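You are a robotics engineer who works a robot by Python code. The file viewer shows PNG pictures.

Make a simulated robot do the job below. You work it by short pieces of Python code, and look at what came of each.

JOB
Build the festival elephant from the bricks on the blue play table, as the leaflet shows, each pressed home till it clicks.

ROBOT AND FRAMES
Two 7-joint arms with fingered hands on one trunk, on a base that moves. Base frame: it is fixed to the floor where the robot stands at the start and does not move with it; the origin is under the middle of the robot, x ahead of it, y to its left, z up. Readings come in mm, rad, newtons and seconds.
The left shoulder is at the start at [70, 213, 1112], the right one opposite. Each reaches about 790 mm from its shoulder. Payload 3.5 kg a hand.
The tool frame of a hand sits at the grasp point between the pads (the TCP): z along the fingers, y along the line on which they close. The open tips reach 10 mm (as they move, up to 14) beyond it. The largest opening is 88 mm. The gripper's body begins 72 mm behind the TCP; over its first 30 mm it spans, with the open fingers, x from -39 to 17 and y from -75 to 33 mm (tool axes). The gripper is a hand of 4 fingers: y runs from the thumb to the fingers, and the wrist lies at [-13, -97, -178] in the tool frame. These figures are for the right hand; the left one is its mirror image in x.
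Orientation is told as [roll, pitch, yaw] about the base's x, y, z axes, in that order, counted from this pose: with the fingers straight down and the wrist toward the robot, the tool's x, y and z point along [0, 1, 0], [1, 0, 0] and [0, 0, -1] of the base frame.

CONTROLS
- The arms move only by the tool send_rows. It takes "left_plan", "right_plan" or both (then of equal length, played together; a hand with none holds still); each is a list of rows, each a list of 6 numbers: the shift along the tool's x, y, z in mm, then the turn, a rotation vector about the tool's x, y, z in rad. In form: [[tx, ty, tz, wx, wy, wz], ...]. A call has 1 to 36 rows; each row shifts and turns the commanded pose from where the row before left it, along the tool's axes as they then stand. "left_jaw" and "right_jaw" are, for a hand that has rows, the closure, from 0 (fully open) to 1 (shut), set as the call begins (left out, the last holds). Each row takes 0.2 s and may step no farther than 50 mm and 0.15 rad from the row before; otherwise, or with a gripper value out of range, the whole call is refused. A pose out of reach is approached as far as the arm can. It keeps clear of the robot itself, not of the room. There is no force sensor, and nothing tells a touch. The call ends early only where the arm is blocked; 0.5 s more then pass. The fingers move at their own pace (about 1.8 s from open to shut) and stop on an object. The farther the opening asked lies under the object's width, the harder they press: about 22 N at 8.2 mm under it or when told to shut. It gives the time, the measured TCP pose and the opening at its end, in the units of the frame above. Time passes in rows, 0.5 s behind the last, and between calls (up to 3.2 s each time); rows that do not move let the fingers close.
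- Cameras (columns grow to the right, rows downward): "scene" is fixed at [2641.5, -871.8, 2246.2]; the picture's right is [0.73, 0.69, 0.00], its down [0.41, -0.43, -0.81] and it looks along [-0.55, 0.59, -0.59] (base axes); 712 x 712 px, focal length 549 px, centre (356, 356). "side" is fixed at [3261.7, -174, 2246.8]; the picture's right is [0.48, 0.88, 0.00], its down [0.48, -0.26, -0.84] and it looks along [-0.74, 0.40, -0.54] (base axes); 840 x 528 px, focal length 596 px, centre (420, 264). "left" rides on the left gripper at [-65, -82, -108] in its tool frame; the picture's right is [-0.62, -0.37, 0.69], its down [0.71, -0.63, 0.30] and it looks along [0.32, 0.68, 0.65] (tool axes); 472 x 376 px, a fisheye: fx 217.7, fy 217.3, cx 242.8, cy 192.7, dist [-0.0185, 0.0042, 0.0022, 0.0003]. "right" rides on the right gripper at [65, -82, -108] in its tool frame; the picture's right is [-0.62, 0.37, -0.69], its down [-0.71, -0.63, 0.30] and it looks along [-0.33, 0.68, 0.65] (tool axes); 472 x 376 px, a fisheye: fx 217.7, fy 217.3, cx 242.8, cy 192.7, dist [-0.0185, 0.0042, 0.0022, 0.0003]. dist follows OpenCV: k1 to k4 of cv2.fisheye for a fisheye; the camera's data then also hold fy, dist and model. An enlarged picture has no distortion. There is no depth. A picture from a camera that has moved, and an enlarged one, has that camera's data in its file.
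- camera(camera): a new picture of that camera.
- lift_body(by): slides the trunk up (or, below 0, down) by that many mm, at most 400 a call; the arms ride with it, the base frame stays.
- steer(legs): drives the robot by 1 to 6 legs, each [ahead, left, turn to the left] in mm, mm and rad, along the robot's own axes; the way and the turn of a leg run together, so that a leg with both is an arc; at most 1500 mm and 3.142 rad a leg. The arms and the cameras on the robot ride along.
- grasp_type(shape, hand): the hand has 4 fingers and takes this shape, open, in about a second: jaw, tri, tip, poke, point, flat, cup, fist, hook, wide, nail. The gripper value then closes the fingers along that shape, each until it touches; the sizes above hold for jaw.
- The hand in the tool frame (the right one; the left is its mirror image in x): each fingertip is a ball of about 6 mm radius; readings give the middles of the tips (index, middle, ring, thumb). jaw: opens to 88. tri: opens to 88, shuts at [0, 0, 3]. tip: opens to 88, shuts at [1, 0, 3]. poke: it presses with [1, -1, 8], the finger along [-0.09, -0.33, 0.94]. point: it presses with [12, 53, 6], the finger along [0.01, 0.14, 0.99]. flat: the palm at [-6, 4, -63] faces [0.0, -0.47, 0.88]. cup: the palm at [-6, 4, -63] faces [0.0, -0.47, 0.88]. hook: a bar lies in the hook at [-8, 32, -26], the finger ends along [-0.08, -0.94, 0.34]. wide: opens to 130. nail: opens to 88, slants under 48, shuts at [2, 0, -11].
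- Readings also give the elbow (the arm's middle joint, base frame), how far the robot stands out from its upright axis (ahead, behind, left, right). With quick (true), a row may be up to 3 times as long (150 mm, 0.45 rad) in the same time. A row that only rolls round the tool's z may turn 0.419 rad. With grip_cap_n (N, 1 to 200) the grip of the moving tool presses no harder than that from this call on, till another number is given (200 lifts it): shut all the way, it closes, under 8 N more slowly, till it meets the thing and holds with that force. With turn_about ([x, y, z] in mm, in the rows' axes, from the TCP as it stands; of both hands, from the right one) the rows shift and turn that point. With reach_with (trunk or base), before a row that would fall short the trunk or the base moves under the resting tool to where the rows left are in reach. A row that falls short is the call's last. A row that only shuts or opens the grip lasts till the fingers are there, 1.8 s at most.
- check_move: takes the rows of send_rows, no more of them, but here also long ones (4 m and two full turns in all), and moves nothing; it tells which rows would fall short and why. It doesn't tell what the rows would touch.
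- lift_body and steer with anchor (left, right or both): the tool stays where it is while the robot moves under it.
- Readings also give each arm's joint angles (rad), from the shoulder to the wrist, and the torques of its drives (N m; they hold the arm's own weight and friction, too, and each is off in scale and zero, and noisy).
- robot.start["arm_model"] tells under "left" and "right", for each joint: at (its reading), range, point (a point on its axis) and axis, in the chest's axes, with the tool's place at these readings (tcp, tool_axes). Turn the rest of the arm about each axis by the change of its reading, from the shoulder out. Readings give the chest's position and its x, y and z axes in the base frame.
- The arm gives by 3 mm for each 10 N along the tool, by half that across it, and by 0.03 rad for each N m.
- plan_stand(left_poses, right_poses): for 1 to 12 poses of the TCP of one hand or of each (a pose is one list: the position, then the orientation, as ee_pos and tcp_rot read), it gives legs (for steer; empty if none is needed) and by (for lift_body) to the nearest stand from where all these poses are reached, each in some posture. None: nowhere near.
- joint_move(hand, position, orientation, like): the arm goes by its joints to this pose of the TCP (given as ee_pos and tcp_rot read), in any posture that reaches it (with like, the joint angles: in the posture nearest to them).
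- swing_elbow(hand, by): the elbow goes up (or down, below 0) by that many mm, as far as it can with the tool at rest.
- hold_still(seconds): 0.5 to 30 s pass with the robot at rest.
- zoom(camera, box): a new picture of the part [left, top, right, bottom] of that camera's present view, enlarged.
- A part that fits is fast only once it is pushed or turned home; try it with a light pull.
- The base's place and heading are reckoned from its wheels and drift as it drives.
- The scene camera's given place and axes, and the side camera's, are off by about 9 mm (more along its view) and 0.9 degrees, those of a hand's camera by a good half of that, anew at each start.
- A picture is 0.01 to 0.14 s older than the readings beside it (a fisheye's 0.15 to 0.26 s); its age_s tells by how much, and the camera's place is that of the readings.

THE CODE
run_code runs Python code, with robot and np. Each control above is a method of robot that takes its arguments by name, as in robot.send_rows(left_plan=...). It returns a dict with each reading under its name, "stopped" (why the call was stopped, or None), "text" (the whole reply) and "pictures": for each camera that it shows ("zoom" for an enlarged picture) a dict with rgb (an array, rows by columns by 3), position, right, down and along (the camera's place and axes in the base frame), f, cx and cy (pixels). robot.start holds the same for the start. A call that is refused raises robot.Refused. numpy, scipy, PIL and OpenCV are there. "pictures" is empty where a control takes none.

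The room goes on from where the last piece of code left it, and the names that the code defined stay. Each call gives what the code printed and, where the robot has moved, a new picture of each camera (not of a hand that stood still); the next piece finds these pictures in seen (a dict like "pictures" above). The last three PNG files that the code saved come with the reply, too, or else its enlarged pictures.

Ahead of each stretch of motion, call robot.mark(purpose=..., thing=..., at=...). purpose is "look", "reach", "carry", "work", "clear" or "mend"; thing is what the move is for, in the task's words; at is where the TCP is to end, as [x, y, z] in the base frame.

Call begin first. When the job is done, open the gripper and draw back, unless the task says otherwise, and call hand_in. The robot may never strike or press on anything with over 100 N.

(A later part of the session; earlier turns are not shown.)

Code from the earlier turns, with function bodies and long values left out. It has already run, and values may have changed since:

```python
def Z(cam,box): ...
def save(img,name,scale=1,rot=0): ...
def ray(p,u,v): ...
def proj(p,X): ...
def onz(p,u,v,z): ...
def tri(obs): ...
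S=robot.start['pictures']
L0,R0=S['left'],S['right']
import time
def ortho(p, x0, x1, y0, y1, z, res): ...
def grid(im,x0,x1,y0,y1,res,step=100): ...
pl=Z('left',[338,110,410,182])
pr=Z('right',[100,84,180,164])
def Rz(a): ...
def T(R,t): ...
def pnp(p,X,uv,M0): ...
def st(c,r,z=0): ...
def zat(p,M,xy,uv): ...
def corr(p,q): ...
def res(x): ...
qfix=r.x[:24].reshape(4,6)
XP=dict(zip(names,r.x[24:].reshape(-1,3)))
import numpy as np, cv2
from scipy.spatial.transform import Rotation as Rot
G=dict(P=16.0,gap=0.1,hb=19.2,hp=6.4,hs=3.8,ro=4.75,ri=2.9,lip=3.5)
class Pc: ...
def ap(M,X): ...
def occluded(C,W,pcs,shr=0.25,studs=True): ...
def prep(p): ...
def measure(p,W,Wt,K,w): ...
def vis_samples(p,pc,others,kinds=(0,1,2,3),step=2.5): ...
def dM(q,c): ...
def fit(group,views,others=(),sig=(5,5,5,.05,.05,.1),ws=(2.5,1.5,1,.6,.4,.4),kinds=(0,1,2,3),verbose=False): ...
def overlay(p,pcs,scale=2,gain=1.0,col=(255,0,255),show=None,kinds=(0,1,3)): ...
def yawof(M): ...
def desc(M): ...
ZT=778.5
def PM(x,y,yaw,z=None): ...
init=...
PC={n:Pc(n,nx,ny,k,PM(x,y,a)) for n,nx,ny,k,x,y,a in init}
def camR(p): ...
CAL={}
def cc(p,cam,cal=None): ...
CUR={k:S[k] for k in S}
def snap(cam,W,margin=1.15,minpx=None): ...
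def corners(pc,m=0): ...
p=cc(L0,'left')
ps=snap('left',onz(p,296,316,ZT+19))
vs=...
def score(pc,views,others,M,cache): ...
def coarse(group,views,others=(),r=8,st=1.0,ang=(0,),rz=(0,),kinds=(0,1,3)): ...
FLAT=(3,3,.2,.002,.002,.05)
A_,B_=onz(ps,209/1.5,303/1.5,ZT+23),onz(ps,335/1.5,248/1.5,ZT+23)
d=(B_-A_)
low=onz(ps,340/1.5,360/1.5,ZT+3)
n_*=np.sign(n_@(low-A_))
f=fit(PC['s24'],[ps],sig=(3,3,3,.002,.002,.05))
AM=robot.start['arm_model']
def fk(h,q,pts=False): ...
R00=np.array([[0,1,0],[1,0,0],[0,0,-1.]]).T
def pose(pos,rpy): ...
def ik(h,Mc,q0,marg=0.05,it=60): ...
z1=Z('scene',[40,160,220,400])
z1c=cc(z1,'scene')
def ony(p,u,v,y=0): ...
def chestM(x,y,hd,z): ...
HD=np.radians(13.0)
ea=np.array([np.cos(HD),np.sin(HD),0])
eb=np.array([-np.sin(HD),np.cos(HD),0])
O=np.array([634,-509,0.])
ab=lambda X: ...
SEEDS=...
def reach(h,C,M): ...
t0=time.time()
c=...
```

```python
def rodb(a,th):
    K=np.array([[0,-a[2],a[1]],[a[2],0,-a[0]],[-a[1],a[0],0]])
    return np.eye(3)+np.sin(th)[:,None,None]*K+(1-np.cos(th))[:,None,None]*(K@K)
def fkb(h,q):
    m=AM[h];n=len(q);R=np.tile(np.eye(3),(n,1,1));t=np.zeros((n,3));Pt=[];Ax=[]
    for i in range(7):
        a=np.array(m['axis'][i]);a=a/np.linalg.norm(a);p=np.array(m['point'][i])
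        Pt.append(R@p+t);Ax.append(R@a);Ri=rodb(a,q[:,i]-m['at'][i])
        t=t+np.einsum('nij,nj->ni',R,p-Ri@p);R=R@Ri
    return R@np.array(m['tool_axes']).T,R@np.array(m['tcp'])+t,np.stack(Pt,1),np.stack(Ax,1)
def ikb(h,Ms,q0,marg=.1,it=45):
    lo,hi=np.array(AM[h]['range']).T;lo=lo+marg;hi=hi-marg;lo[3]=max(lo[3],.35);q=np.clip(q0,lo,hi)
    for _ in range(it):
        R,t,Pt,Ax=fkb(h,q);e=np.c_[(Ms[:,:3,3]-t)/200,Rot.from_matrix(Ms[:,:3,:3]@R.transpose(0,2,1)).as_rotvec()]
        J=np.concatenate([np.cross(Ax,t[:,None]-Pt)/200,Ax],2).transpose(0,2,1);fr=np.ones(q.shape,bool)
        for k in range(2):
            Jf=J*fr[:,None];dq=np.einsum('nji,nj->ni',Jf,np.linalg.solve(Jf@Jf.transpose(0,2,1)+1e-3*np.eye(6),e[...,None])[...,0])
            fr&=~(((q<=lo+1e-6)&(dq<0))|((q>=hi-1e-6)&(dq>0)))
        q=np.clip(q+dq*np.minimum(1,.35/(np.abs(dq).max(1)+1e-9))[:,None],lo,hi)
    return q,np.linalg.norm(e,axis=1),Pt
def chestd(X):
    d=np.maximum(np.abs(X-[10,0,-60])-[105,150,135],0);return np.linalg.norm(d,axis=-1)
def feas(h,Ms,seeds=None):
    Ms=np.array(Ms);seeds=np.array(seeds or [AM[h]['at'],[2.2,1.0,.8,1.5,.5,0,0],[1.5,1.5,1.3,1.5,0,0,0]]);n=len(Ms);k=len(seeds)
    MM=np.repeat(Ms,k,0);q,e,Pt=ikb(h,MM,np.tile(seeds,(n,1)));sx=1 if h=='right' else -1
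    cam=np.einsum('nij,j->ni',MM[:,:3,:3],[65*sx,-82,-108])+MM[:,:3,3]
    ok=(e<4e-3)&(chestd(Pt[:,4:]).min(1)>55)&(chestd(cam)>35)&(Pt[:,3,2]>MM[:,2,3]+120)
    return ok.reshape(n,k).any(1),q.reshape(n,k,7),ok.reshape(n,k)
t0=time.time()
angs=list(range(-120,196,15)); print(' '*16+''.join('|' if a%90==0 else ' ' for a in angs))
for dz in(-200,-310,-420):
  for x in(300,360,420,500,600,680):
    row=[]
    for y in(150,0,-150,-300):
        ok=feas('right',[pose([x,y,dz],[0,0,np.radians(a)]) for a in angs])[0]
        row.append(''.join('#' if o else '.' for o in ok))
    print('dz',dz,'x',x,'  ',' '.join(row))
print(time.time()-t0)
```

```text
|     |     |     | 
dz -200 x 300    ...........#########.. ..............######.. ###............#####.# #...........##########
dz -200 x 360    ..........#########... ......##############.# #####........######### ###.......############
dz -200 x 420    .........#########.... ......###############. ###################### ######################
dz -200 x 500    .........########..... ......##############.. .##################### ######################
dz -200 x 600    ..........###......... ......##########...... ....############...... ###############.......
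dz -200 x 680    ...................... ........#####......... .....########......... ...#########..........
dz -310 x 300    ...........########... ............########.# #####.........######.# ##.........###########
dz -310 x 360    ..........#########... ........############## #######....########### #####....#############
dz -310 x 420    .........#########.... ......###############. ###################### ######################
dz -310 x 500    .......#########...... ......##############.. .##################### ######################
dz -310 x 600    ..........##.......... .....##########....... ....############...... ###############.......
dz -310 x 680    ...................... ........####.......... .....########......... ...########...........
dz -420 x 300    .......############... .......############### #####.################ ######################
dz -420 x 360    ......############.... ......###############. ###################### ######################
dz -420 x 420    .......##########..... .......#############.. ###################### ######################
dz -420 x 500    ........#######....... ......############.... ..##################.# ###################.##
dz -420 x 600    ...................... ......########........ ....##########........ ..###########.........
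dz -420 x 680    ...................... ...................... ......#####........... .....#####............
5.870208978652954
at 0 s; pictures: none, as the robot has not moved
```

```python
def tp(a,b,z,psi): return pose(O+ea*a+eb*b+[0,0,z],[0,0,HD+np.radians(psi)])
def pk(n,psi,dz=14): a,b=ab(PC[n].M[:3,3]); return tp(a,b,ZT+dz,psi)
def plc(col,lay,psi): return tp(124,441.7-(col-5.5)*16,ZT+6+14+19.2*lay,psi)
tasks={'C':pk('C24',42),'D':pk('D24',45),'D2':pk('D24',-45),'d23':pk('d23',33),'A':pk('A24',4),'B':pk('B24',-21),'a22':pk('a22',-5),'b22':pk('b22',1),'F':pk('F26',5),'R':pk('R26',-11),'R2':pk('R26',79),'L':pk('L26',59),
'wh':pk('white',108),'s22a':pk('s22',-99.5),'s22b':pk('s22',80.5),'y24':pk('y24',55),'or':pk('orange',-8),'bl':pk('blue',71),'y44':pk('y44',37),'r22':pk('red22',63),
'p1_90':plc(1.5,0,90),'p9_90':plc(9.5,0,90),'p1_0':plc(1.5,0,0),'p3_0':plc(3.5,2,0),'p7_0':plc(7.5,3,0),'p9_0':plc(9.5,4,0),'p9_180':plc(9.5,4,180),'top90':plc(3.5,9,90),'top0':plc(3.5,9,0),'h3_0':plc(3.5,6,0)}
for cz in(1160,1210,1260):
  for a_c in(-200,-160,-120):
    for b_c in(470,530,590):
        c=O+ea*a_c+eb*b_c; Ci=np.linalg.inv(chestM(c[0],c[1],HD,cz))
        ok=feas('right',[Ci@m for m in tasks.values()])[0]
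        print(cz,a_c,b_c,[k for k,o in zip(tasks,ok) if not o])
for uv in[(205,478),(225,485),(188,490)]: print(ab(onz(cc(S['scene'],'scene'),*uv,40)))
for uv in[(408,322),(280,455),(520,360),(350,314)]: print(ab(onz(cc(S['scene'],'scene'),*uv,500 if uv[0]!=350 else 0)))
```

```text
1160 -200 470 ['s22a', 's22b', 'p1_0', 'p3_0', 'p7_0', 'p9_0', 'p9_180', 'top0']
1160 -200 530 ['A', 's22a', 's22b', 'p1_0', 'p3_0', 'p7_0', 'p9_0', 'top0', 'h3_0']
1160 -200 590 ['A', 's22a', 's22b', 'p3_0', 'p7_0', 'p9_0', 'top0', 'h3_0']
1160 -160 470 ['R', 's22a', 's22b', 'p1_0', 'p3_0', 'p7_0', 'p9_0', 'p9_180', 'top90', 'top0', 'h3_0']
1160 -160 530 ['s22a', 's22b', 'p1_0', 'p3_0', 'p7_0', 'p9_0', 'p9_180', 'top90', 'top0', 'h3_0']
1160 -160 590 ['s22a', 's22b', 'p1_0', 'p3_0', 'p7_0', 'p9_0', 'top90', 'top0', 'h3_0']
1160 -120 470 ['D2', 'R', 's22a', 'p1_0', 'p3_0', 'p7_0', 'p9_0', 'p9_180', 'top90', 'top0', 'h3_0']
1160 -120 530 ['p1_0', 'p3_0', 'p7_0', 'p9_0', 'p9_180', 'top90', 'top0', 'h3_0']
1160 -120 590 ['s22b', 'p1_0', 'p3_0', 'p7_0', 'p9_0', 'p9_180', 'top90', 'top0', 'h3_0']
1210 -200 470 ['D2', 'A', 'F', 's22a', 's22b', 'p3_0', 'p7_0', 'p9_0', 'p9_180', 'h3_0']
1210 -200 530 ['D2', 'A', 's22a', 's22b', 'p7_0', 'p9_0', 'top0', 'h3_0']
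1210 -200 590 ['A', 's22a', 's22b', 'p7_0', 'p9_0', 'top0', 'h3_0']
1210 -160 470 ['s22a', 's22b', 'p7_0', 'p9_0', 'p9_180', 'top0', 'h3_0']
1210 -160 530 ['s22a', 's22b', 'p7_0', 'p9_0', 'p9_180', 'top90', 'top0', 'h3_0']
1210 -160 590 ['A', 's22a', 's22b', 'p3_0', 'p7_0', 'p9_0', 'top90', 'top0', 'h3_0']
1210 -120 470 ['s22a', 'p1_0', 'p3_0', 'p7_0', 'p9_0', 'p9_180', 'top90', 'top0', 'h3_0']
1210 -120 530 ['s22b', 'p1_0', 'p3_0', 'p7_0', 'p9_0', 'p9_180', 'top90', 'top0', 'h3_0']
1210 -120 590 ['s22b', 'p1_0', 'p3_0', 'p7_0', 'p9_0', 'p9_180', 'top90', 'top0', 'h3_0']
1260 -200 470 ['D2', 'A', 'F', 's22a', 's22b', 'top0', 'h3_0']
1260 -200 530 ['A', 'F', 's22a', 's22b', 'top0', 'h3_0']
1260 -200 590 ['A', 'F', 's22a', 's22b', 'r22', 'p9_0', 'top0', 'h3_0']
1260 -160 470 ['s22a', 's22b', 'p9_180', 'top0', 'h3_0']
1260 -160 530 ['A', 's22a', 's22b', 'p9_0', 'top90', 'top0', 'h3_0']
1260 -160 590 ['A', 's22a', 's22b', 'p7_0', 'p9_0', 'top90', 'top0', 'h3_0']
1260 -120 470 ['s22a', 's22b', 'p1_0', 'p3_0', 'p7_0', 'p9_0', 'p9_180', 'top90', 'top0', 'h3_0']
1260 -120 530 ['s22a', 's22b', 'p7_0', 'p9_0', 'p9_180', 'top90', 'top0', 'h3_0']
1260 -120 590 ['A', 's22a', 's22b', 'p7_0', 'p9_0', 'top90', 'top0', 'h3_0']
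[172.49 437.96]
[294.81 456.65]
[154.6  333.83]
[ 703.92 1680.99]
[714.43 442.84]
[1386.97 1650.84]
[ -70.16 2265.22]
at 0 s; pictures: none, as the robot has not moved
```

```python
zs=cc(Z('right',[62,155,138,231]),'right'); zb=cc(Z('side',[140,270,280,400]),'side'); zc=cc(Z('scene',[150,420,270,540]),'scene')
def floorgrid(p,z,a0,a1,b0,b1,scale=1.5):
    im=cv2.resize(np.clip(255*(p['rgb']/255.)**.6,0,255).astype(np.uint8),None,fx=scale,fy=scale,interpolation=cv2.INTER_CUBIC)
    for a in range(a0,a1+1,100):
        for b in range(b0,b1+1,100):
            u,v=proj(p,O+ea*a+eb*b+[0,0,z])*scale
            if 0<u<im.shape[1] and 0<v<im.shape[0]:
                cv2.circle(im,(int(u),int(v)),2,(255,0,0),-1);cv2.putText(im,f'{a//100},{b//100}',(int(u)+3,int(v)),0,.4,(255,255,0),1)
    return im
save(floorgrid(zs,0,-100,700,0,900),'a.png')
im=floorgrid(zb,0,-600,500,100,1000,1.2)
for a in np.arange(0,6.3,.05):
    u,v=proj(zb,[265*np.cos(a),265*np.sin(a),30])*1.2; cv2.circle(im,(int(u),int(v)),1,(0,255,255),-1)
save(im,'b.png')
```

```text
at 0 s; pictures: a.png, b.png
```

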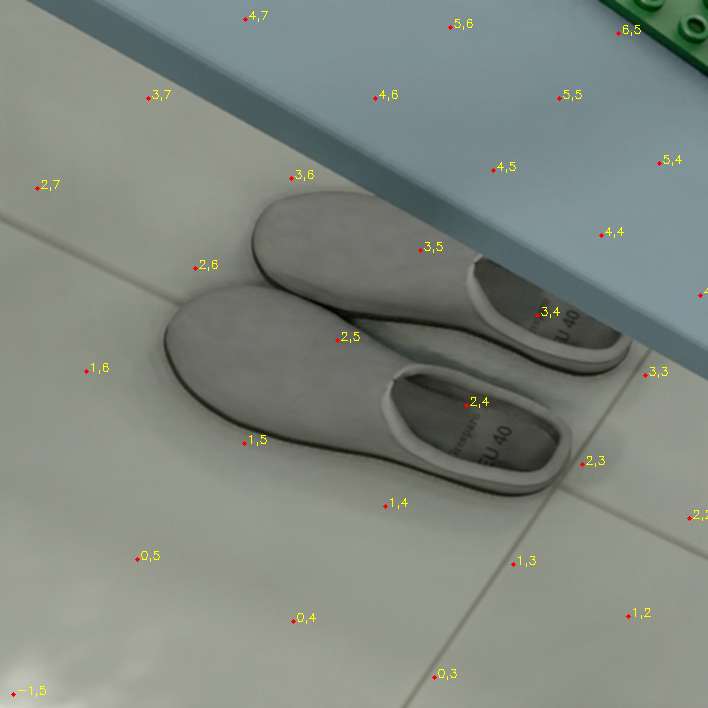

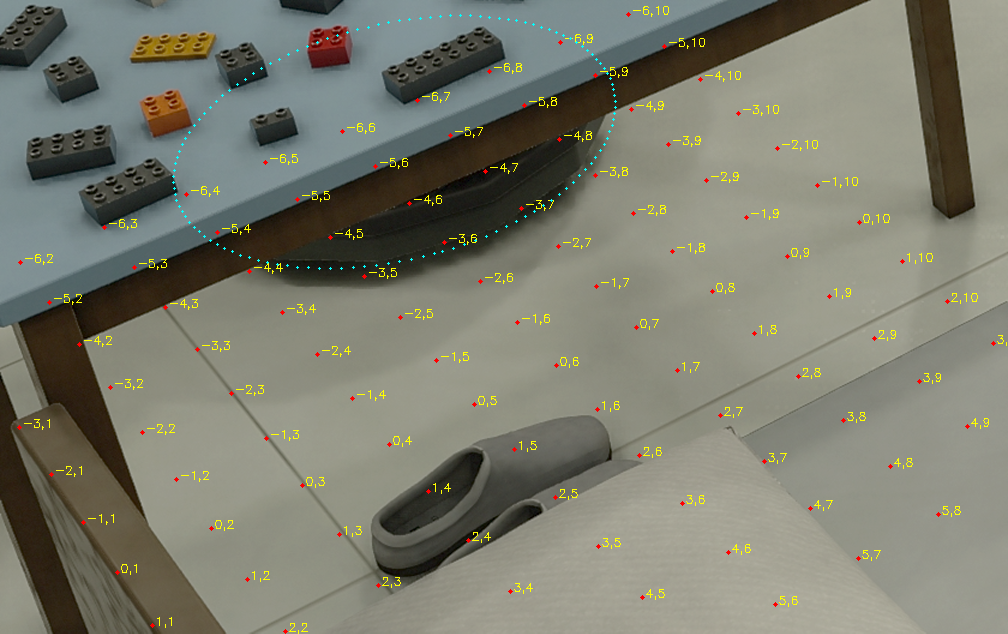

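```python
tasks={'C':pk('C24',42),'D':pk('D24',45),'d23':pk('d23',33),'A':pk('A24',4),'B':pk('B24',-21),'a22':pk('a22',-5),'b22':pk('b22',1),'F':pk('F26',5),'R':pk('R26',-11),'L':pk('L26',59),
'wh':pk('white',108),'s22a':pk('s22',-99.5),'s22b':pk('s22',80.5),'y24':pk('y24',55),'or':pk('orange',-8),'y44':pk('y44',37),'r22':pk('red22',-27),
'p1_90':plc(1.5,0,90),'p9_90':plc(9.5,0,90),'lo0':plc(1.5,1,0),'mid0':plc(3.5,4,0),'hi0':plc(7.5,6,0),'lo180':plc(5.5,1,180),'mid180':plc(3.5,4,180),'hi180':plc(9.5,6,180),'top90':plc(3.5,9,90)}
out=[]
for hd in(-20,0,15,30,45):
 for cz in(1110,1190,1260):
  for a_c in(-200,-270):
    for b_c in(330,430,530,630):
        c=O+ea*a_c+eb*b_c; Ci=np.linalg.inv(chestM(c[0],c[1],HD+np.radians(hd),cz))
        ok=feas('right',[Ci@m for m in tasks.values()])[0]
        out.append((int((~ok).sum()),hd,cz,a_c,b_c,[k for k,o in zip(tasks,ok) if not o]))
for o in sorted(out)[:32]: print(o)
```

```text
(2, 45, 1260, -200, 330, ['hi0', 'top90'])
(3, 30, 1190, -270, 330, ['R', 's22a', 's22b'])
(3, 30, 1260, -270, 330, ['F', 's22a', 's22b'])
(3, 30, 1260, -200, 330, ['s22a', 'mid0', 'hi0'])
(3, 45, 1260, -270, 330, ['s22a', 's22b', 'hi0'])
(3, 45, 1260, -200, 430, ['mid0', 'hi0', 'top90'])
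(4, 15, 1110, -270, 430, ['R', 's22a', 's22b', 'hi0'])
(4, 15, 1110, -200, 330, ['R', 's22a', 'lo0', 'mid0'])
(4, 15, 1260, -200, 330, ['F', 's22a', 's22b', 'hi0'])
(4, 15, 1260, -200, 430, ['s22a', 's22b', 'mid0', 'hi0'])
(4, 30, 1110, -270, 330, ['R', 's22a', 's22b', 'hi0'])
(4, 30, 1190, -200, 330, ['R', 'lo0', 'mid0', 'hi0'])
(4, 30, 1190, -200, 430, ['lo0', 'mid0', 'hi0', 'top90'])
(4, 30, 1260, -270, 430, ['A', 's22a', 's22b', 'hi0'])
(4, 45, 1190, -200, 330, ['R', 'p9_90', 'hi0', 'top90'])
(4, 45, 1260, -200, 530, ['s22b', 'mid0', 'hi0', 'top90'])
(5, 0, 1110, -270, 530, ['A', 'F', 's22a', 's22b', 'hi0'])
(5, 0, 1190, -200, 630, ['A', 's22a', 's22b', 'mid0', 'hi0'])
(5, 0, 1260, -200, 530, ['A', 'F', 's22a', 's22b', 'hi0'])
(5, 15, 1110, -270, 330, ['F', 'R', 's22a', 's22b', 'lo0'])
(5, 15, 1190, -270, 430, ['A', 'F', 's22a', 's22b', 'hi0'])
(5, 15, 1190, -270, 530, ['A', 's22a', 's22b', 'mid0', 'hi0'])
(5, 15, 1260, -270, 330, ['D', 'A', 'F', 's22a', 's22b'])
(5, 15, 1260, -270, 430, ['D', 'A', 'F', 's22a', 's22b'])
(5, 15, 1260, -270, 530, ['A', 'F', 's22a', 's22b', 'hi0'])
(5, 30, 1110, -200, 330, ['C', 'R', 'p9_90', 'lo0', 'hi0'])
(5, 30, 1190, -270, 430, ['s22a', 's22b', 'mid0', 'hi0', 'top90'])
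(5, 30, 1260, -270, 530, ['A', 's22a', 's22b', 'mid0', 'hi0'])
(5, 30, 1260, -200, 430, ['s22a', 's22b', 'mid0', 'hi0', 'top90'])
(5, 30, 1260, -200, 530, ['s22a', 's22b', 'mid0', 'hi0', 'top90'])
(5, 45, 1110, -270, 330, ['R', 'p9_90', 'mid0', 'hi0', 'top90'])
(5, 45, 1190, -270, 330, ['R', 's22a', 's22b', 'hi0', 'top90'])
at 0 s; pictures: none, as the robot has not moved
```

```python
t1={k:tasks[k] for k in['C','D','d23','A','B','a22','b22','F','R','p1_90','p9_90','lo0','mid0']}
t1['Ah']=pk('A24',4,70);t1['Fh']=pk('F26',5,70);t1['Rh']=pk('R26',-11,70);t1['h90']=plc(1.5,5,90);t1['h0']=plc(3.5,5,0)
def bestmargin(h,Ms):
    # largest joint margin at which the pose is still reached
    Ms=np.array(Ms);seeds=np.array([AM[h]['at'],[2.2,1.0,.8,1.5,.5,0,0],[1.5,1.5,1.3,1.5,0,0,0]]);n=len(Ms);out=np.zeros(n)
    for mg in(.03,.12,.22):
        q,e,Pt=ikb(h,np.repeat(Ms,3,0),np.tile(seeds,(n,1)),marg=mg,it=35)
        ok=((e<4e-3)&(chestd(Pt[:,4:]).min(1)>60)&(q[:,3]>.35+mg*1.2)).reshape(n,3).any(1); out[ok]=mg
    return out
out=[]
for hd in(15,25,35):
 for cz in(1150,1200,1250):
  for a_c in(-205,-235,-265):
    for b_c in(280,340,400):
        c=O+ea*a_c+eb*b_c; Ci=np.linalg.inv(chestM(c[0],c[1],HD+np.radians(hd),cz))
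        m=bestmargin('right',[Ci@m for m in t1.values()])
        out.append((round(float(np.sum((.22-m)**2)),3),hd,cz,a_c,b_c,{k:float(o) for k,o in zip(t1,m) if o<.2}))
for o in sorted(out,key=lambda o:o[0])[:14]: print(o)
```

```text
(0.03, 35, 1250, -265, 400, {'A': 0.12, 'Rh': 0.12, 'h0': 0.12})
(0.04, 25, 1250, -235, 400, {'F': 0.12, 'mid0': 0.12, 'Rh': 0.12, 'h0': 0.12})
(0.04, 35, 1250, -235, 400, {'lo0': 0.12, 'mid0': 0.12, 'Rh': 0.12, 'h0': 0.12})
(0.066, 35, 1250, -235, 340, {'lo0': 0.12, 'mid0': 0.12, 'Rh': 0.03, 'h0': 0.12})
(0.078, 25, 1200, -265, 400, {'F': 0.12, 'R': 0.12, 'lo0': 0.12, 'Rh': 0.0})
(0.092, 35, 1200, -265, 400, {'R': 0.12, 'mid0': 0.12, 'Rh': 0.03, 'h0': 0.03})
(0.095, 35, 1200, -265, 340, {'R': 0.03, 'lo0': 0.12, 'Rh': 0.0})
(0.095, 35, 1250, -265, 340, {'F': 0.0, 'lo0': 0.12, 'Rh': 0.03})
(0.102, 35, 1250, -205, 400, {'lo0': 0.12, 'mid0': 0.03, 'Rh': 0.12, 'h90': 0.12, 'h0': 0.03})
(0.107, 35, 1150, -265, 280, {'R': 0.0, 'lo0': 0.12, 'Rh': 0.0})
(0.107, 35, 1150, -265, 340, {'R': 0.0, 'p9_90': 0.12, 'Rh': 0.0})
(0.115, 25, 1200, -235, 400, {'R': 0.12, 'lo0': 0.03, 'mid0': 0.12, 'Rh': 0.0, 'h0': 0.12})
(0.115, 35, 1200, -235, 340, {'R': 0.03, 'lo0': 0.12, 'mid0': 0.12, 'Rh': 0.0, 'h0': 0.12})
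(0.118, 25, 1250, -205, 400, {'lo0': 0.12, 'mid0': 0.03, 'Rh': 0.03, 'h0': 0.03})
at 0 s; pictures: none, as the robot has not moved
```

```python
ST=dict(robot.start)
def upd(r):
    global ST
    for k,v in r.items():
        if k not in('pictures',): ST[k]=v
    for k,v in r.get('pictures',{}).items(): CUR[k]=v
    if r.get('stopped'): print('STOPPED:',r['stopped'])
    return r
def cur(h): return pose(ST[h+'_ee_pos'],ST[h+'_tcp_rot'])
def fresh(*cams):
    for c in cams: CUR[c]=robot.camera(camera=c)['pictures'][c]
robot.mark(purpose='reach',thing='dark grey 2x4 brick (step 2)',at=[813,-314,792])
r=upd(robot.lift_body(by=139)); print(r['text'])
fresh('left','right')
# leaflet plane and a rectified view of it
LBR,LTR,LTL=XP['lfBR'],XP['lfTR'],XP['lfTL']
def leaf(cam,u0,u1,v0,v1,res=0.25,D=np.eye(4)):
    # u from left edge (0..418), v from top (0..300)
    ex=(LTR-LTL)/np.linalg.norm(LTR-LTL); ey=(LBR-LTR)/np.linalg.norm(LBR-LTR)
    f=lambda u,v:ap(D,LTL+np.asarray(u)[...,None]*ex+np.asarray(v)[...,None]*ey)
    p=snap(cam,f([u0,u1,u0,u1],[v0,v0,v1,v1]),margin=1.05)
    U,V=np.meshgrid(np.arange(u0,u1,res),np.arange(v0,v1,res)); uv=proj(p,f(U,V)).astype(np.float32)-.5
    im=cv2.remap(p['rgb'],uv[...,0],uv[...,1],cv2.INTER_CUBIC)
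    return np.clip(255*(im/200.)**.7,0,255).astype(np.uint8)
save(leaf('left',0,420,0,300,.4),'a.png')
```

```text
t: 2.3
left_ee_pos: [533.5, 148.8, 1181.0]
left_tcp_rot: [0.001, 0.003, -0.001]
left_width: 87.6
left_shape: jaw
left_fingertips: [[-4.6, 49.3, 2.4], [9.5, 49.7, 2.6], [22.1, 50.4, 0.2], [0.3, -49.7, 0.6]]
left_joint angles: [2.712, 0.265, 0.513, 1.908, 0.585, -0.201, -0.093]
left_joint torques: [9.07, -0.89, 4.73, -3.51, 0.06, 0.26, -0.01]
left_elbow: [211.1, 274.8, 1502.9]
right_ee_pos: [438.5, -226.9, 1190.3]
right_tcp_rot: [0.003, 0.002, 0.0]
right_width: 87.5
right_shape: jaw
right_fingertips: [[4.7, 49.6, 2.0], [-9.1, 49.9, 3.8], [-22.9, 50.2, 0.7], [-0.8, -50.3, 0.8]]
right_joint angles: [2.967, 0.691, 0.552, 2.278, 0.866, -0.143, -0.225]
right_joint torques: [6.76, -5.41, 4.16, -3.67, -0.16, 0.28, 0.0]
right_elbow: [133.1, -388.1, 1478.6]
trunk travel left (down, up): [-814.0, 26.0]
robot x, y, heading: [-3.4, -0.0, 0.001]
stands out: [598.0, 265.0, 342.0, 465.0]
chest position: [2.6, -1.0, 1250.2]
chest axes: [[1.0, 0.0, -0.0028], [0.0, 1.0, 0.0005], [0.0028, -0.0005, 1.0]]
at 2 s; pictures: scene, right, left, side, a.png
```

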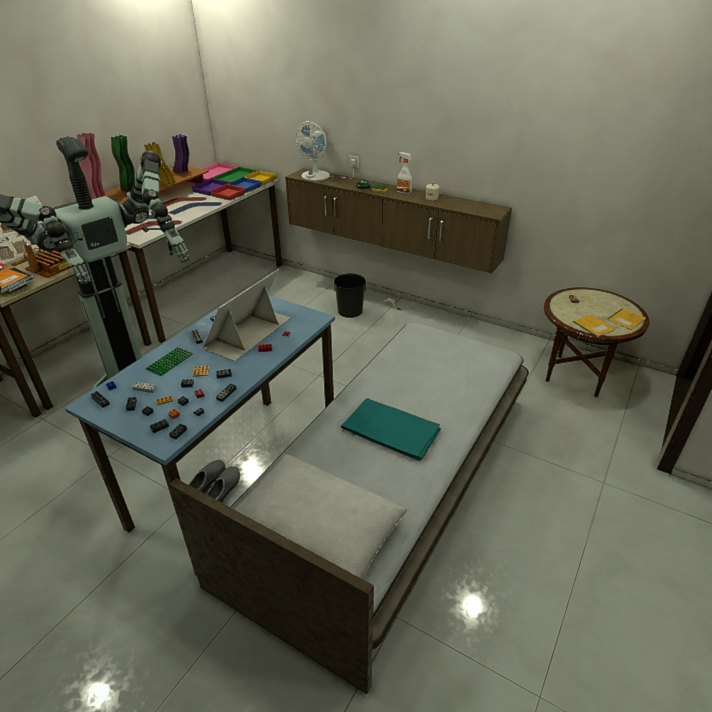

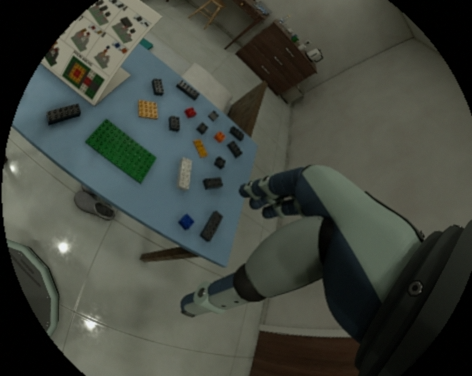

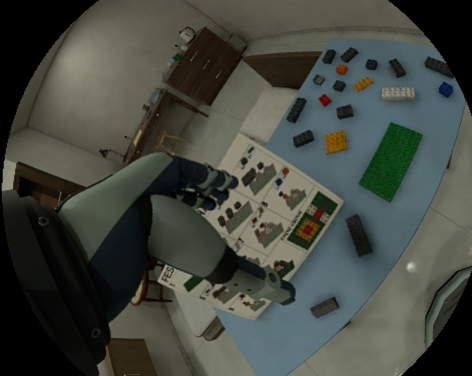

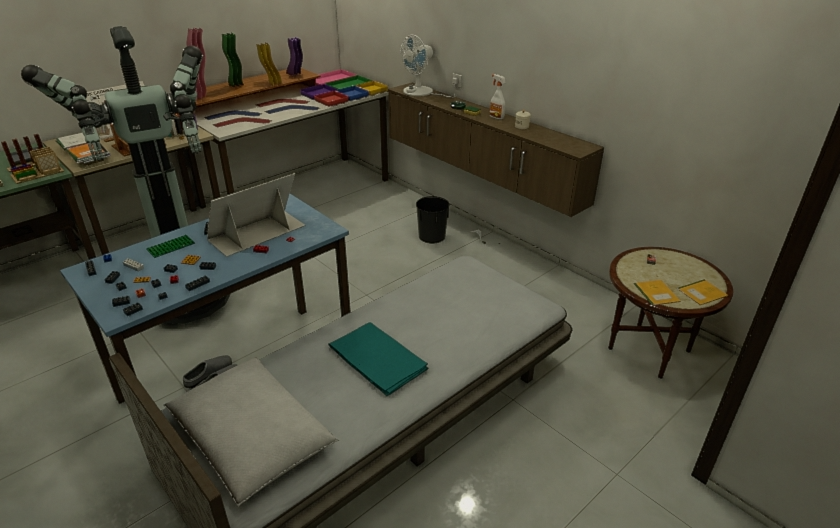

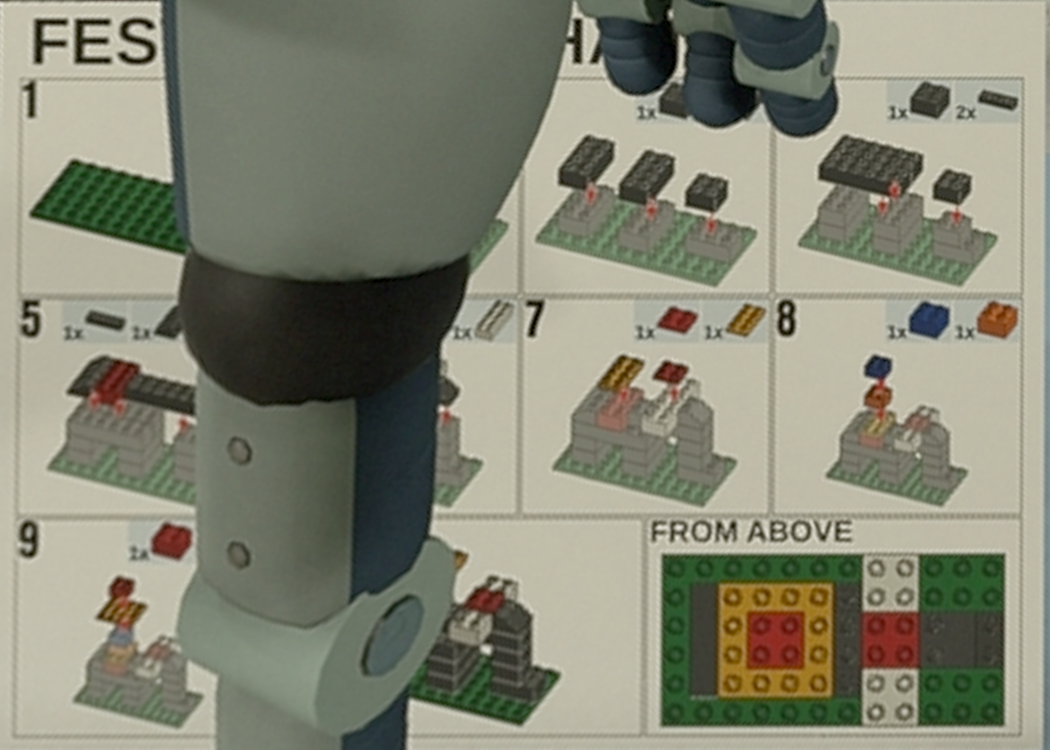

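```python
save(leaf('left',208,310,28,120,.11),'a.png');save(leaf('left',208,310,118,208,.11),'b.png');save(leaf('left',308,410,28,120,.11),'c.png')
CV=[]  # calibration views: (epoch, cam, picture)
CV+= [(0,'left',pl),(0,'right',pr)]
for cam in('left','right'):
    CV.append((0,cam,snap(cam,corners(PC['base']))))
```

```text
at 2 s; pictures: a.png, b.png, c.png
```

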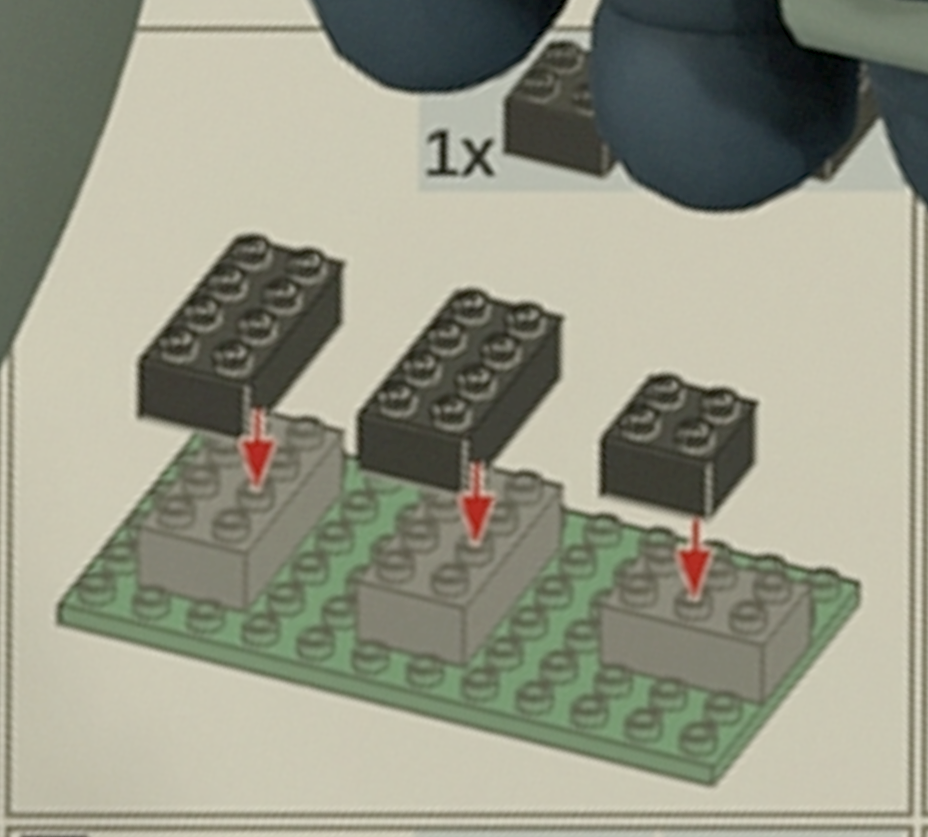

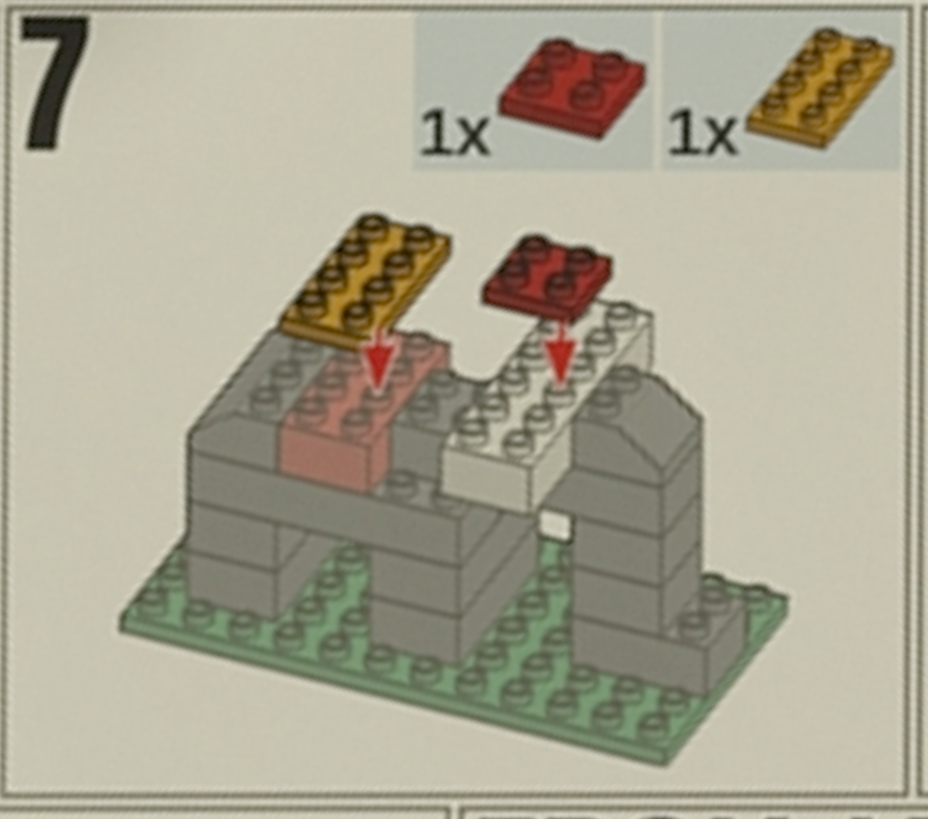

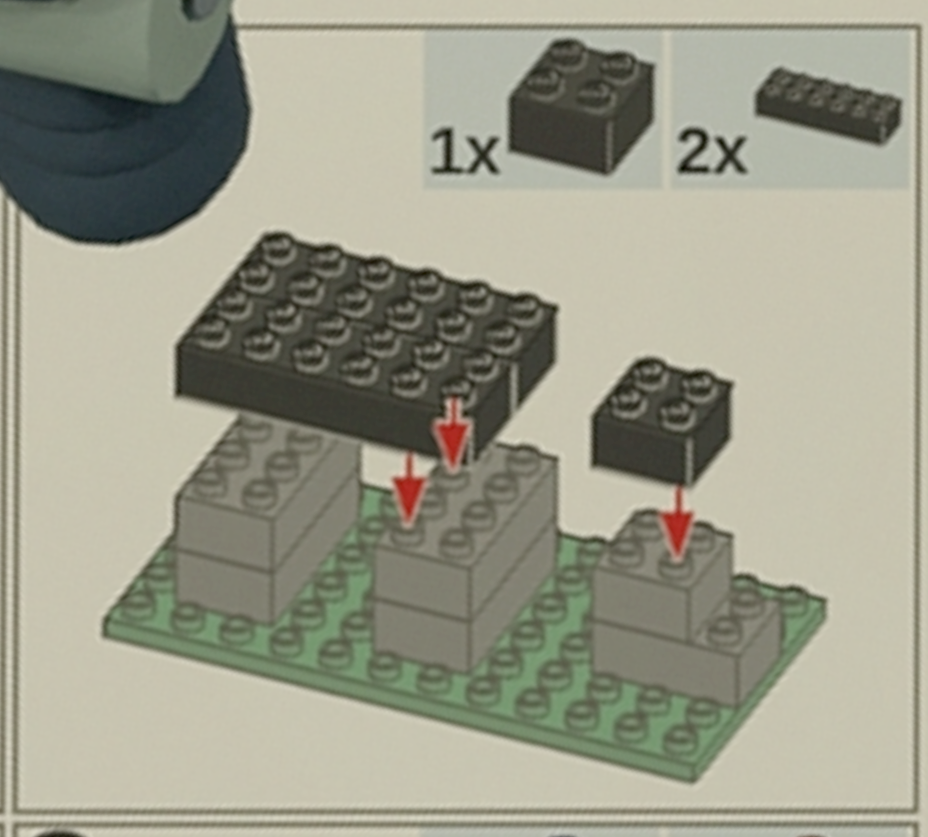

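```python
def leg(p0,p1):
    th=p1[2]-p0[2]; d=Rz(-p0[2])[:2,:2]@(np.array(p1[:2])-np.array(p0[:2]))
    if abs(th)<1e-4: return [float(d[0]),float(d[1]),0.]
    V=np.array([[np.sin(th),-(1-np.cos(th))],[1-np.cos(th),np.sin(th)]])/th
    return [*map(float,np.linalg.solve(V,d)),float(th)]
def stand(a,b,hd): c=O+ea*a+eb*b; return [c[0],c[1],HD+np.radians(hd)]
g=stand(-248,400,30); L=leg(ST['robot x, y, heading'],g); print(g,L)
r=upd(robot.steer(legs=[L])); print(r['text'])
fresh('left','right')
save(leaf('right',0,420,0,300,.4),'a.png');save(leaf('left',0,420,0,300,.4),'b.png')
```

```text
[np.float64(302.3758021957156), np.float64(-175.0398355631844), np.float64(0.7504915783575616)] [225.44924920754622, -281.5819939932008, 0.7494915783575616]
t: 5.3
left_ee_pos: [603.1, 292.6, 1180.2]
left_tcp_rot: [0.002, 0.001, 0.727]
left_width: 87.6
left_shape: jaw
left_fingertips: [[-4.6, 49.3, 2.4], [9.5, 49.7, 2.6], [22.1, 50.4, 0.2], [0.3, -49.7, 0.6]]
left_joint angles: [2.712, 0.265, 0.513, 1.909, 0.585, -0.201, -0.093]
left_joint torques: [9.53, -0.13, 4.9, -3.58, 0.03, 0.48, 0.02]
left_elbow: [277.9, 174.3, 1501.8]
right_ee_pos: [781.5, -50.6, 1190.6]
right_tcp_rot: [0.002, 0.002, 0.726]
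right_width: 87.5
right_shape: jaw
right_fingertips: [[4.7, 49.6, 2.0], [-9.1, 49.9, 3.8], [-22.9, 50.2, 0.7], [-0.8, -50.3, 0.8]]
right_joint angles: [2.969, 0.691, 0.552, 2.278, 0.866, -0.145, -0.225]
right_joint torques: [6.73, -4.4, 4.12, -3.17, -0.18, 0.32, 0.04]
right_elbow: [664.0, -374.2, 1481.3]
trunk travel left (down, up): [-813.0, 27.0]
robot x, y, heading: [301.5, -175.2, 0.726]
stands out: [598.0, 265.0, 342.0, 465.0]
chest position: [307.3, -171.2, 1249.9]
chest axes: [[0.7472, 0.6645, -0.0027], [-0.6645, 0.7472, 0.0007], [0.0025, 0.0013, 1.0]]
at 5 s; pictures: scene, right, left, side, a.png, b.png
```

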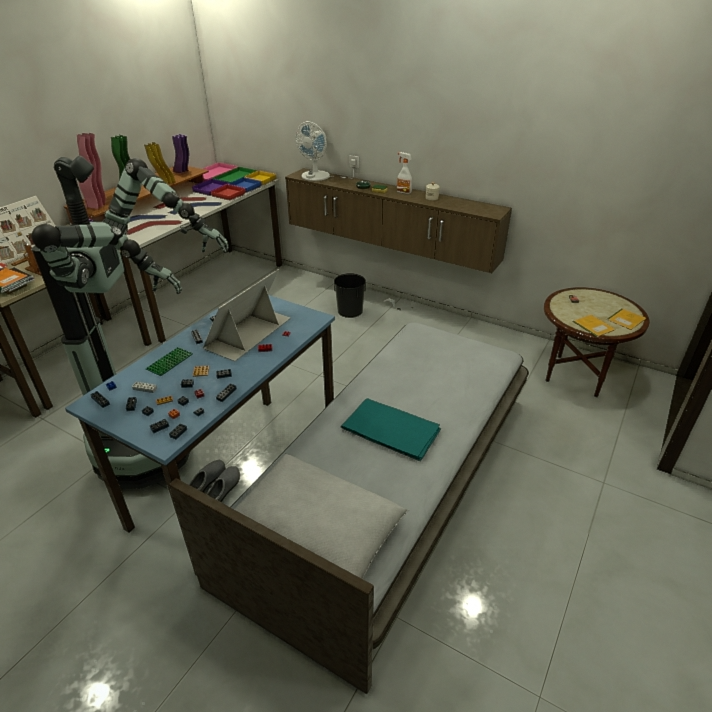

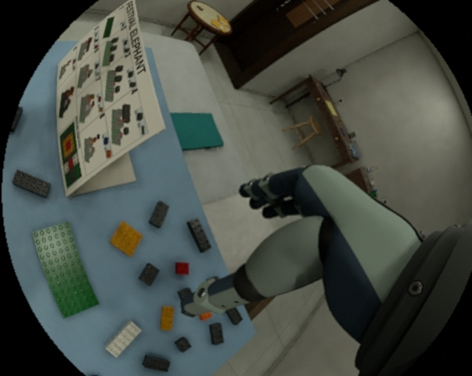

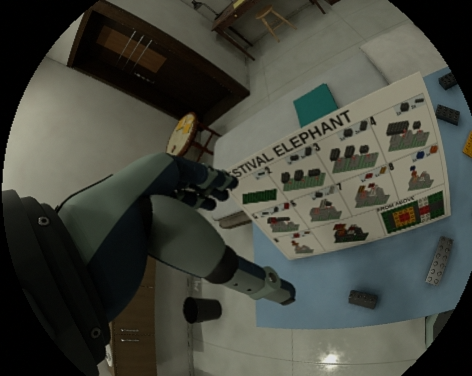

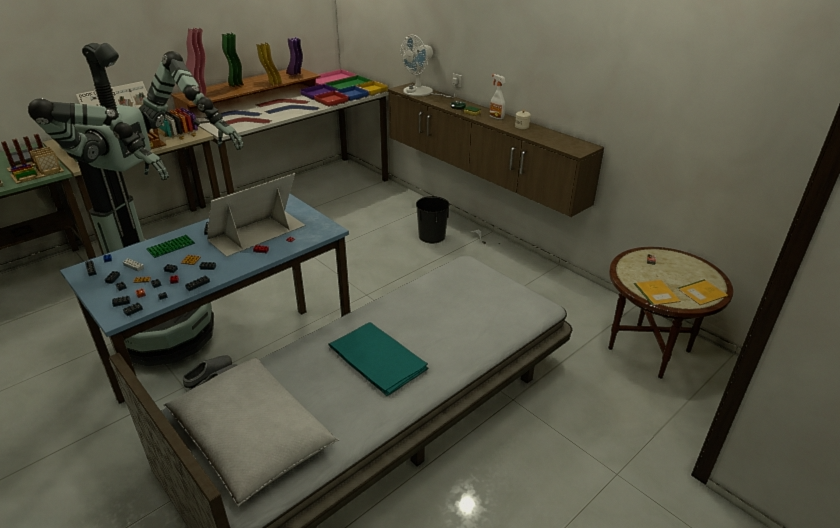

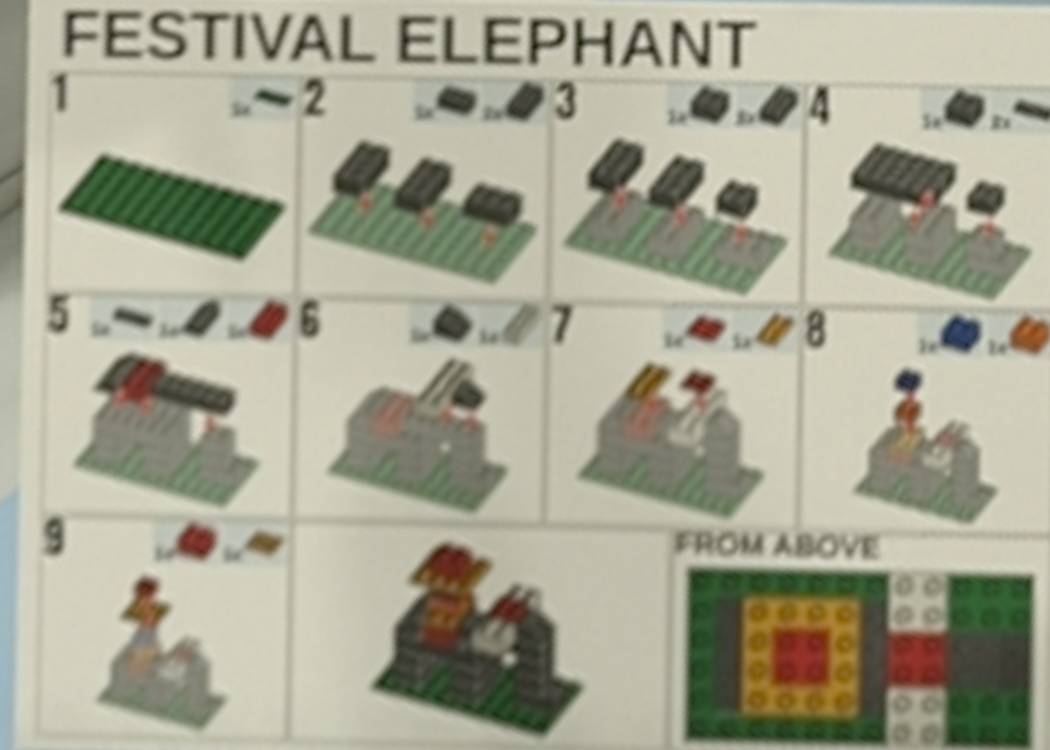

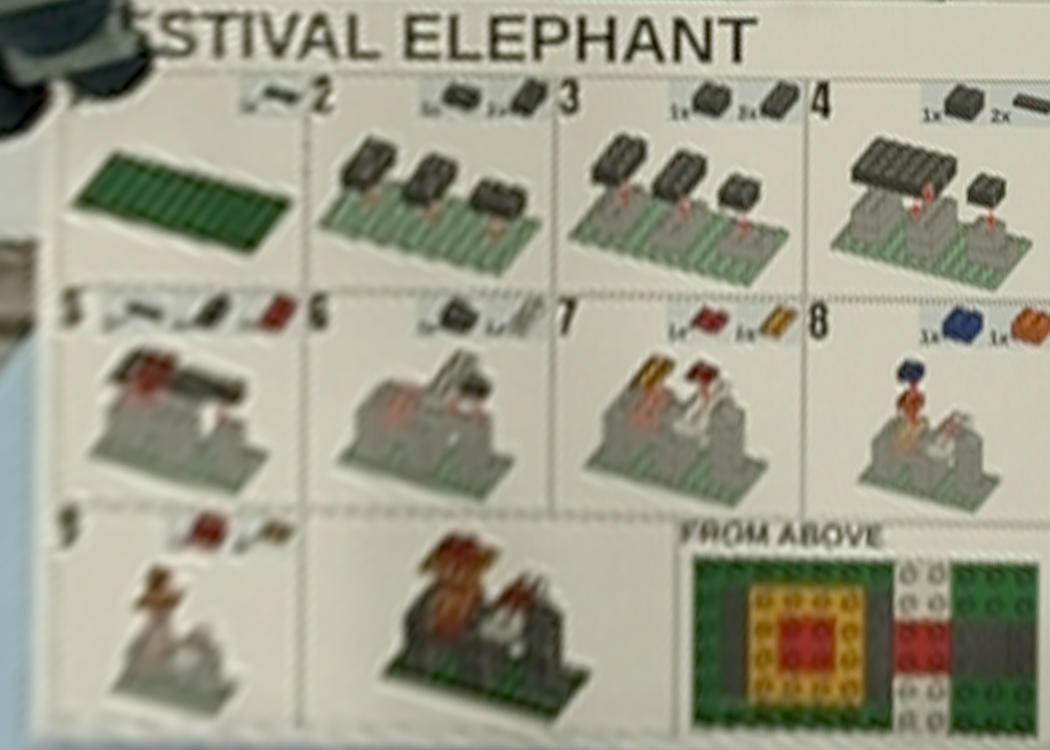

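```python
save(np.hstack([leaf('left',120,222,116,204,.16),leaf('left',130,262,204,292,.16)]),'a.png')
OBS=[]; EPOCH=1; STN=0
def addobs(p,name,pc,ep,stn,others=(),kinds=(0,1,2),ws=(1.5,1,.6,.4,.4)):
    t=Pc(name,pc.nx,pc.ny,pc.kind,pc.M.copy())
    f=fit(t,[p],[o for o in others if o is not pc],sig=(10,10,10,.1,.1,.1),ws=ws,kinds=kinds)
    if f is None: return
    Cm=T(camR(p),p['position'])
    OBS.append(dict(cam=p['cam'],raw=T(np.linalg.svd(p['raw'][1])[0]@np.linalg.svd(p['raw'][1])[2],p['raw'][0]),Mc=np.linalg.inv(Cm)@t.M,cl=ap(np.linalg.inv(t.M),f['c']),Rw=Cm[:3,:3],L=np.linalg.cholesky(f['A']).T,name=name,ep=ep,stn=stn))
    return t,f
G['hbase']=5.4
for i,(ep,cam,p) in enumerate(CV):
    p=cc(p,cam); t=Pc('base',12,6,'base',PC['base'].M.copy()); coarse(t,[p],r=5,st=1,kinds=(1,))
    t,f=addobs(p,'base',t,0,(cam,i//2),kinds=(1,)); print(cam,desc(t.M),round(f['inl'],2),f['sd'][:3])
pbz=snap('right',corners(PC['base'],15)); t=Pc('base',12,6,'base',PC['base'].M.copy())
print(coarse(t,[pbz],r=20,st=2,ang=(-2,0,2),kinds=(0,1)),coarse(t,[pbz],r=2,st=.5,ang=(-1,0,1),kinds=(0,1)))
t,f=addobs(pbz,'base',t,1,('right',2),kinds=(1,)); print(desc(t.M),round(f['inl'],2),f['sd'][:3])
save(overlay(pbz,[t],gain=1.3),'b.png')
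```

```text
left [657.49 -50.58 779.32  -0.24  -0.19 -77.15] 1.0 [0.15 0.1  0.25]
right [654.31 -52.64 781.43   0.26   0.2  -77.08] 0.97 [0.19 0.09 0.25]
left [658.79 -50.13 779.09  -0.16   0.07 -77.21] 1.0 [0.25 0.17 0.59]
right [655.72 -51.45 783.42   0.2    0.29 -77.05] 0.99 [0.25 0.12 0.43]
(np.float64(1.942939589117876), (np.float64(0.0), np.float64(-16.0), 0, -2)) (np.float64(2.139667266284697), (np.float64(1.0), np.float64(0.5), 0, 0))
[655.01 -66.7  775.16  -1.19  -1.27 -78.66] 0.64 [0.19 0.19 1.31]
at 5 s; pictures: a.png, b.png
```

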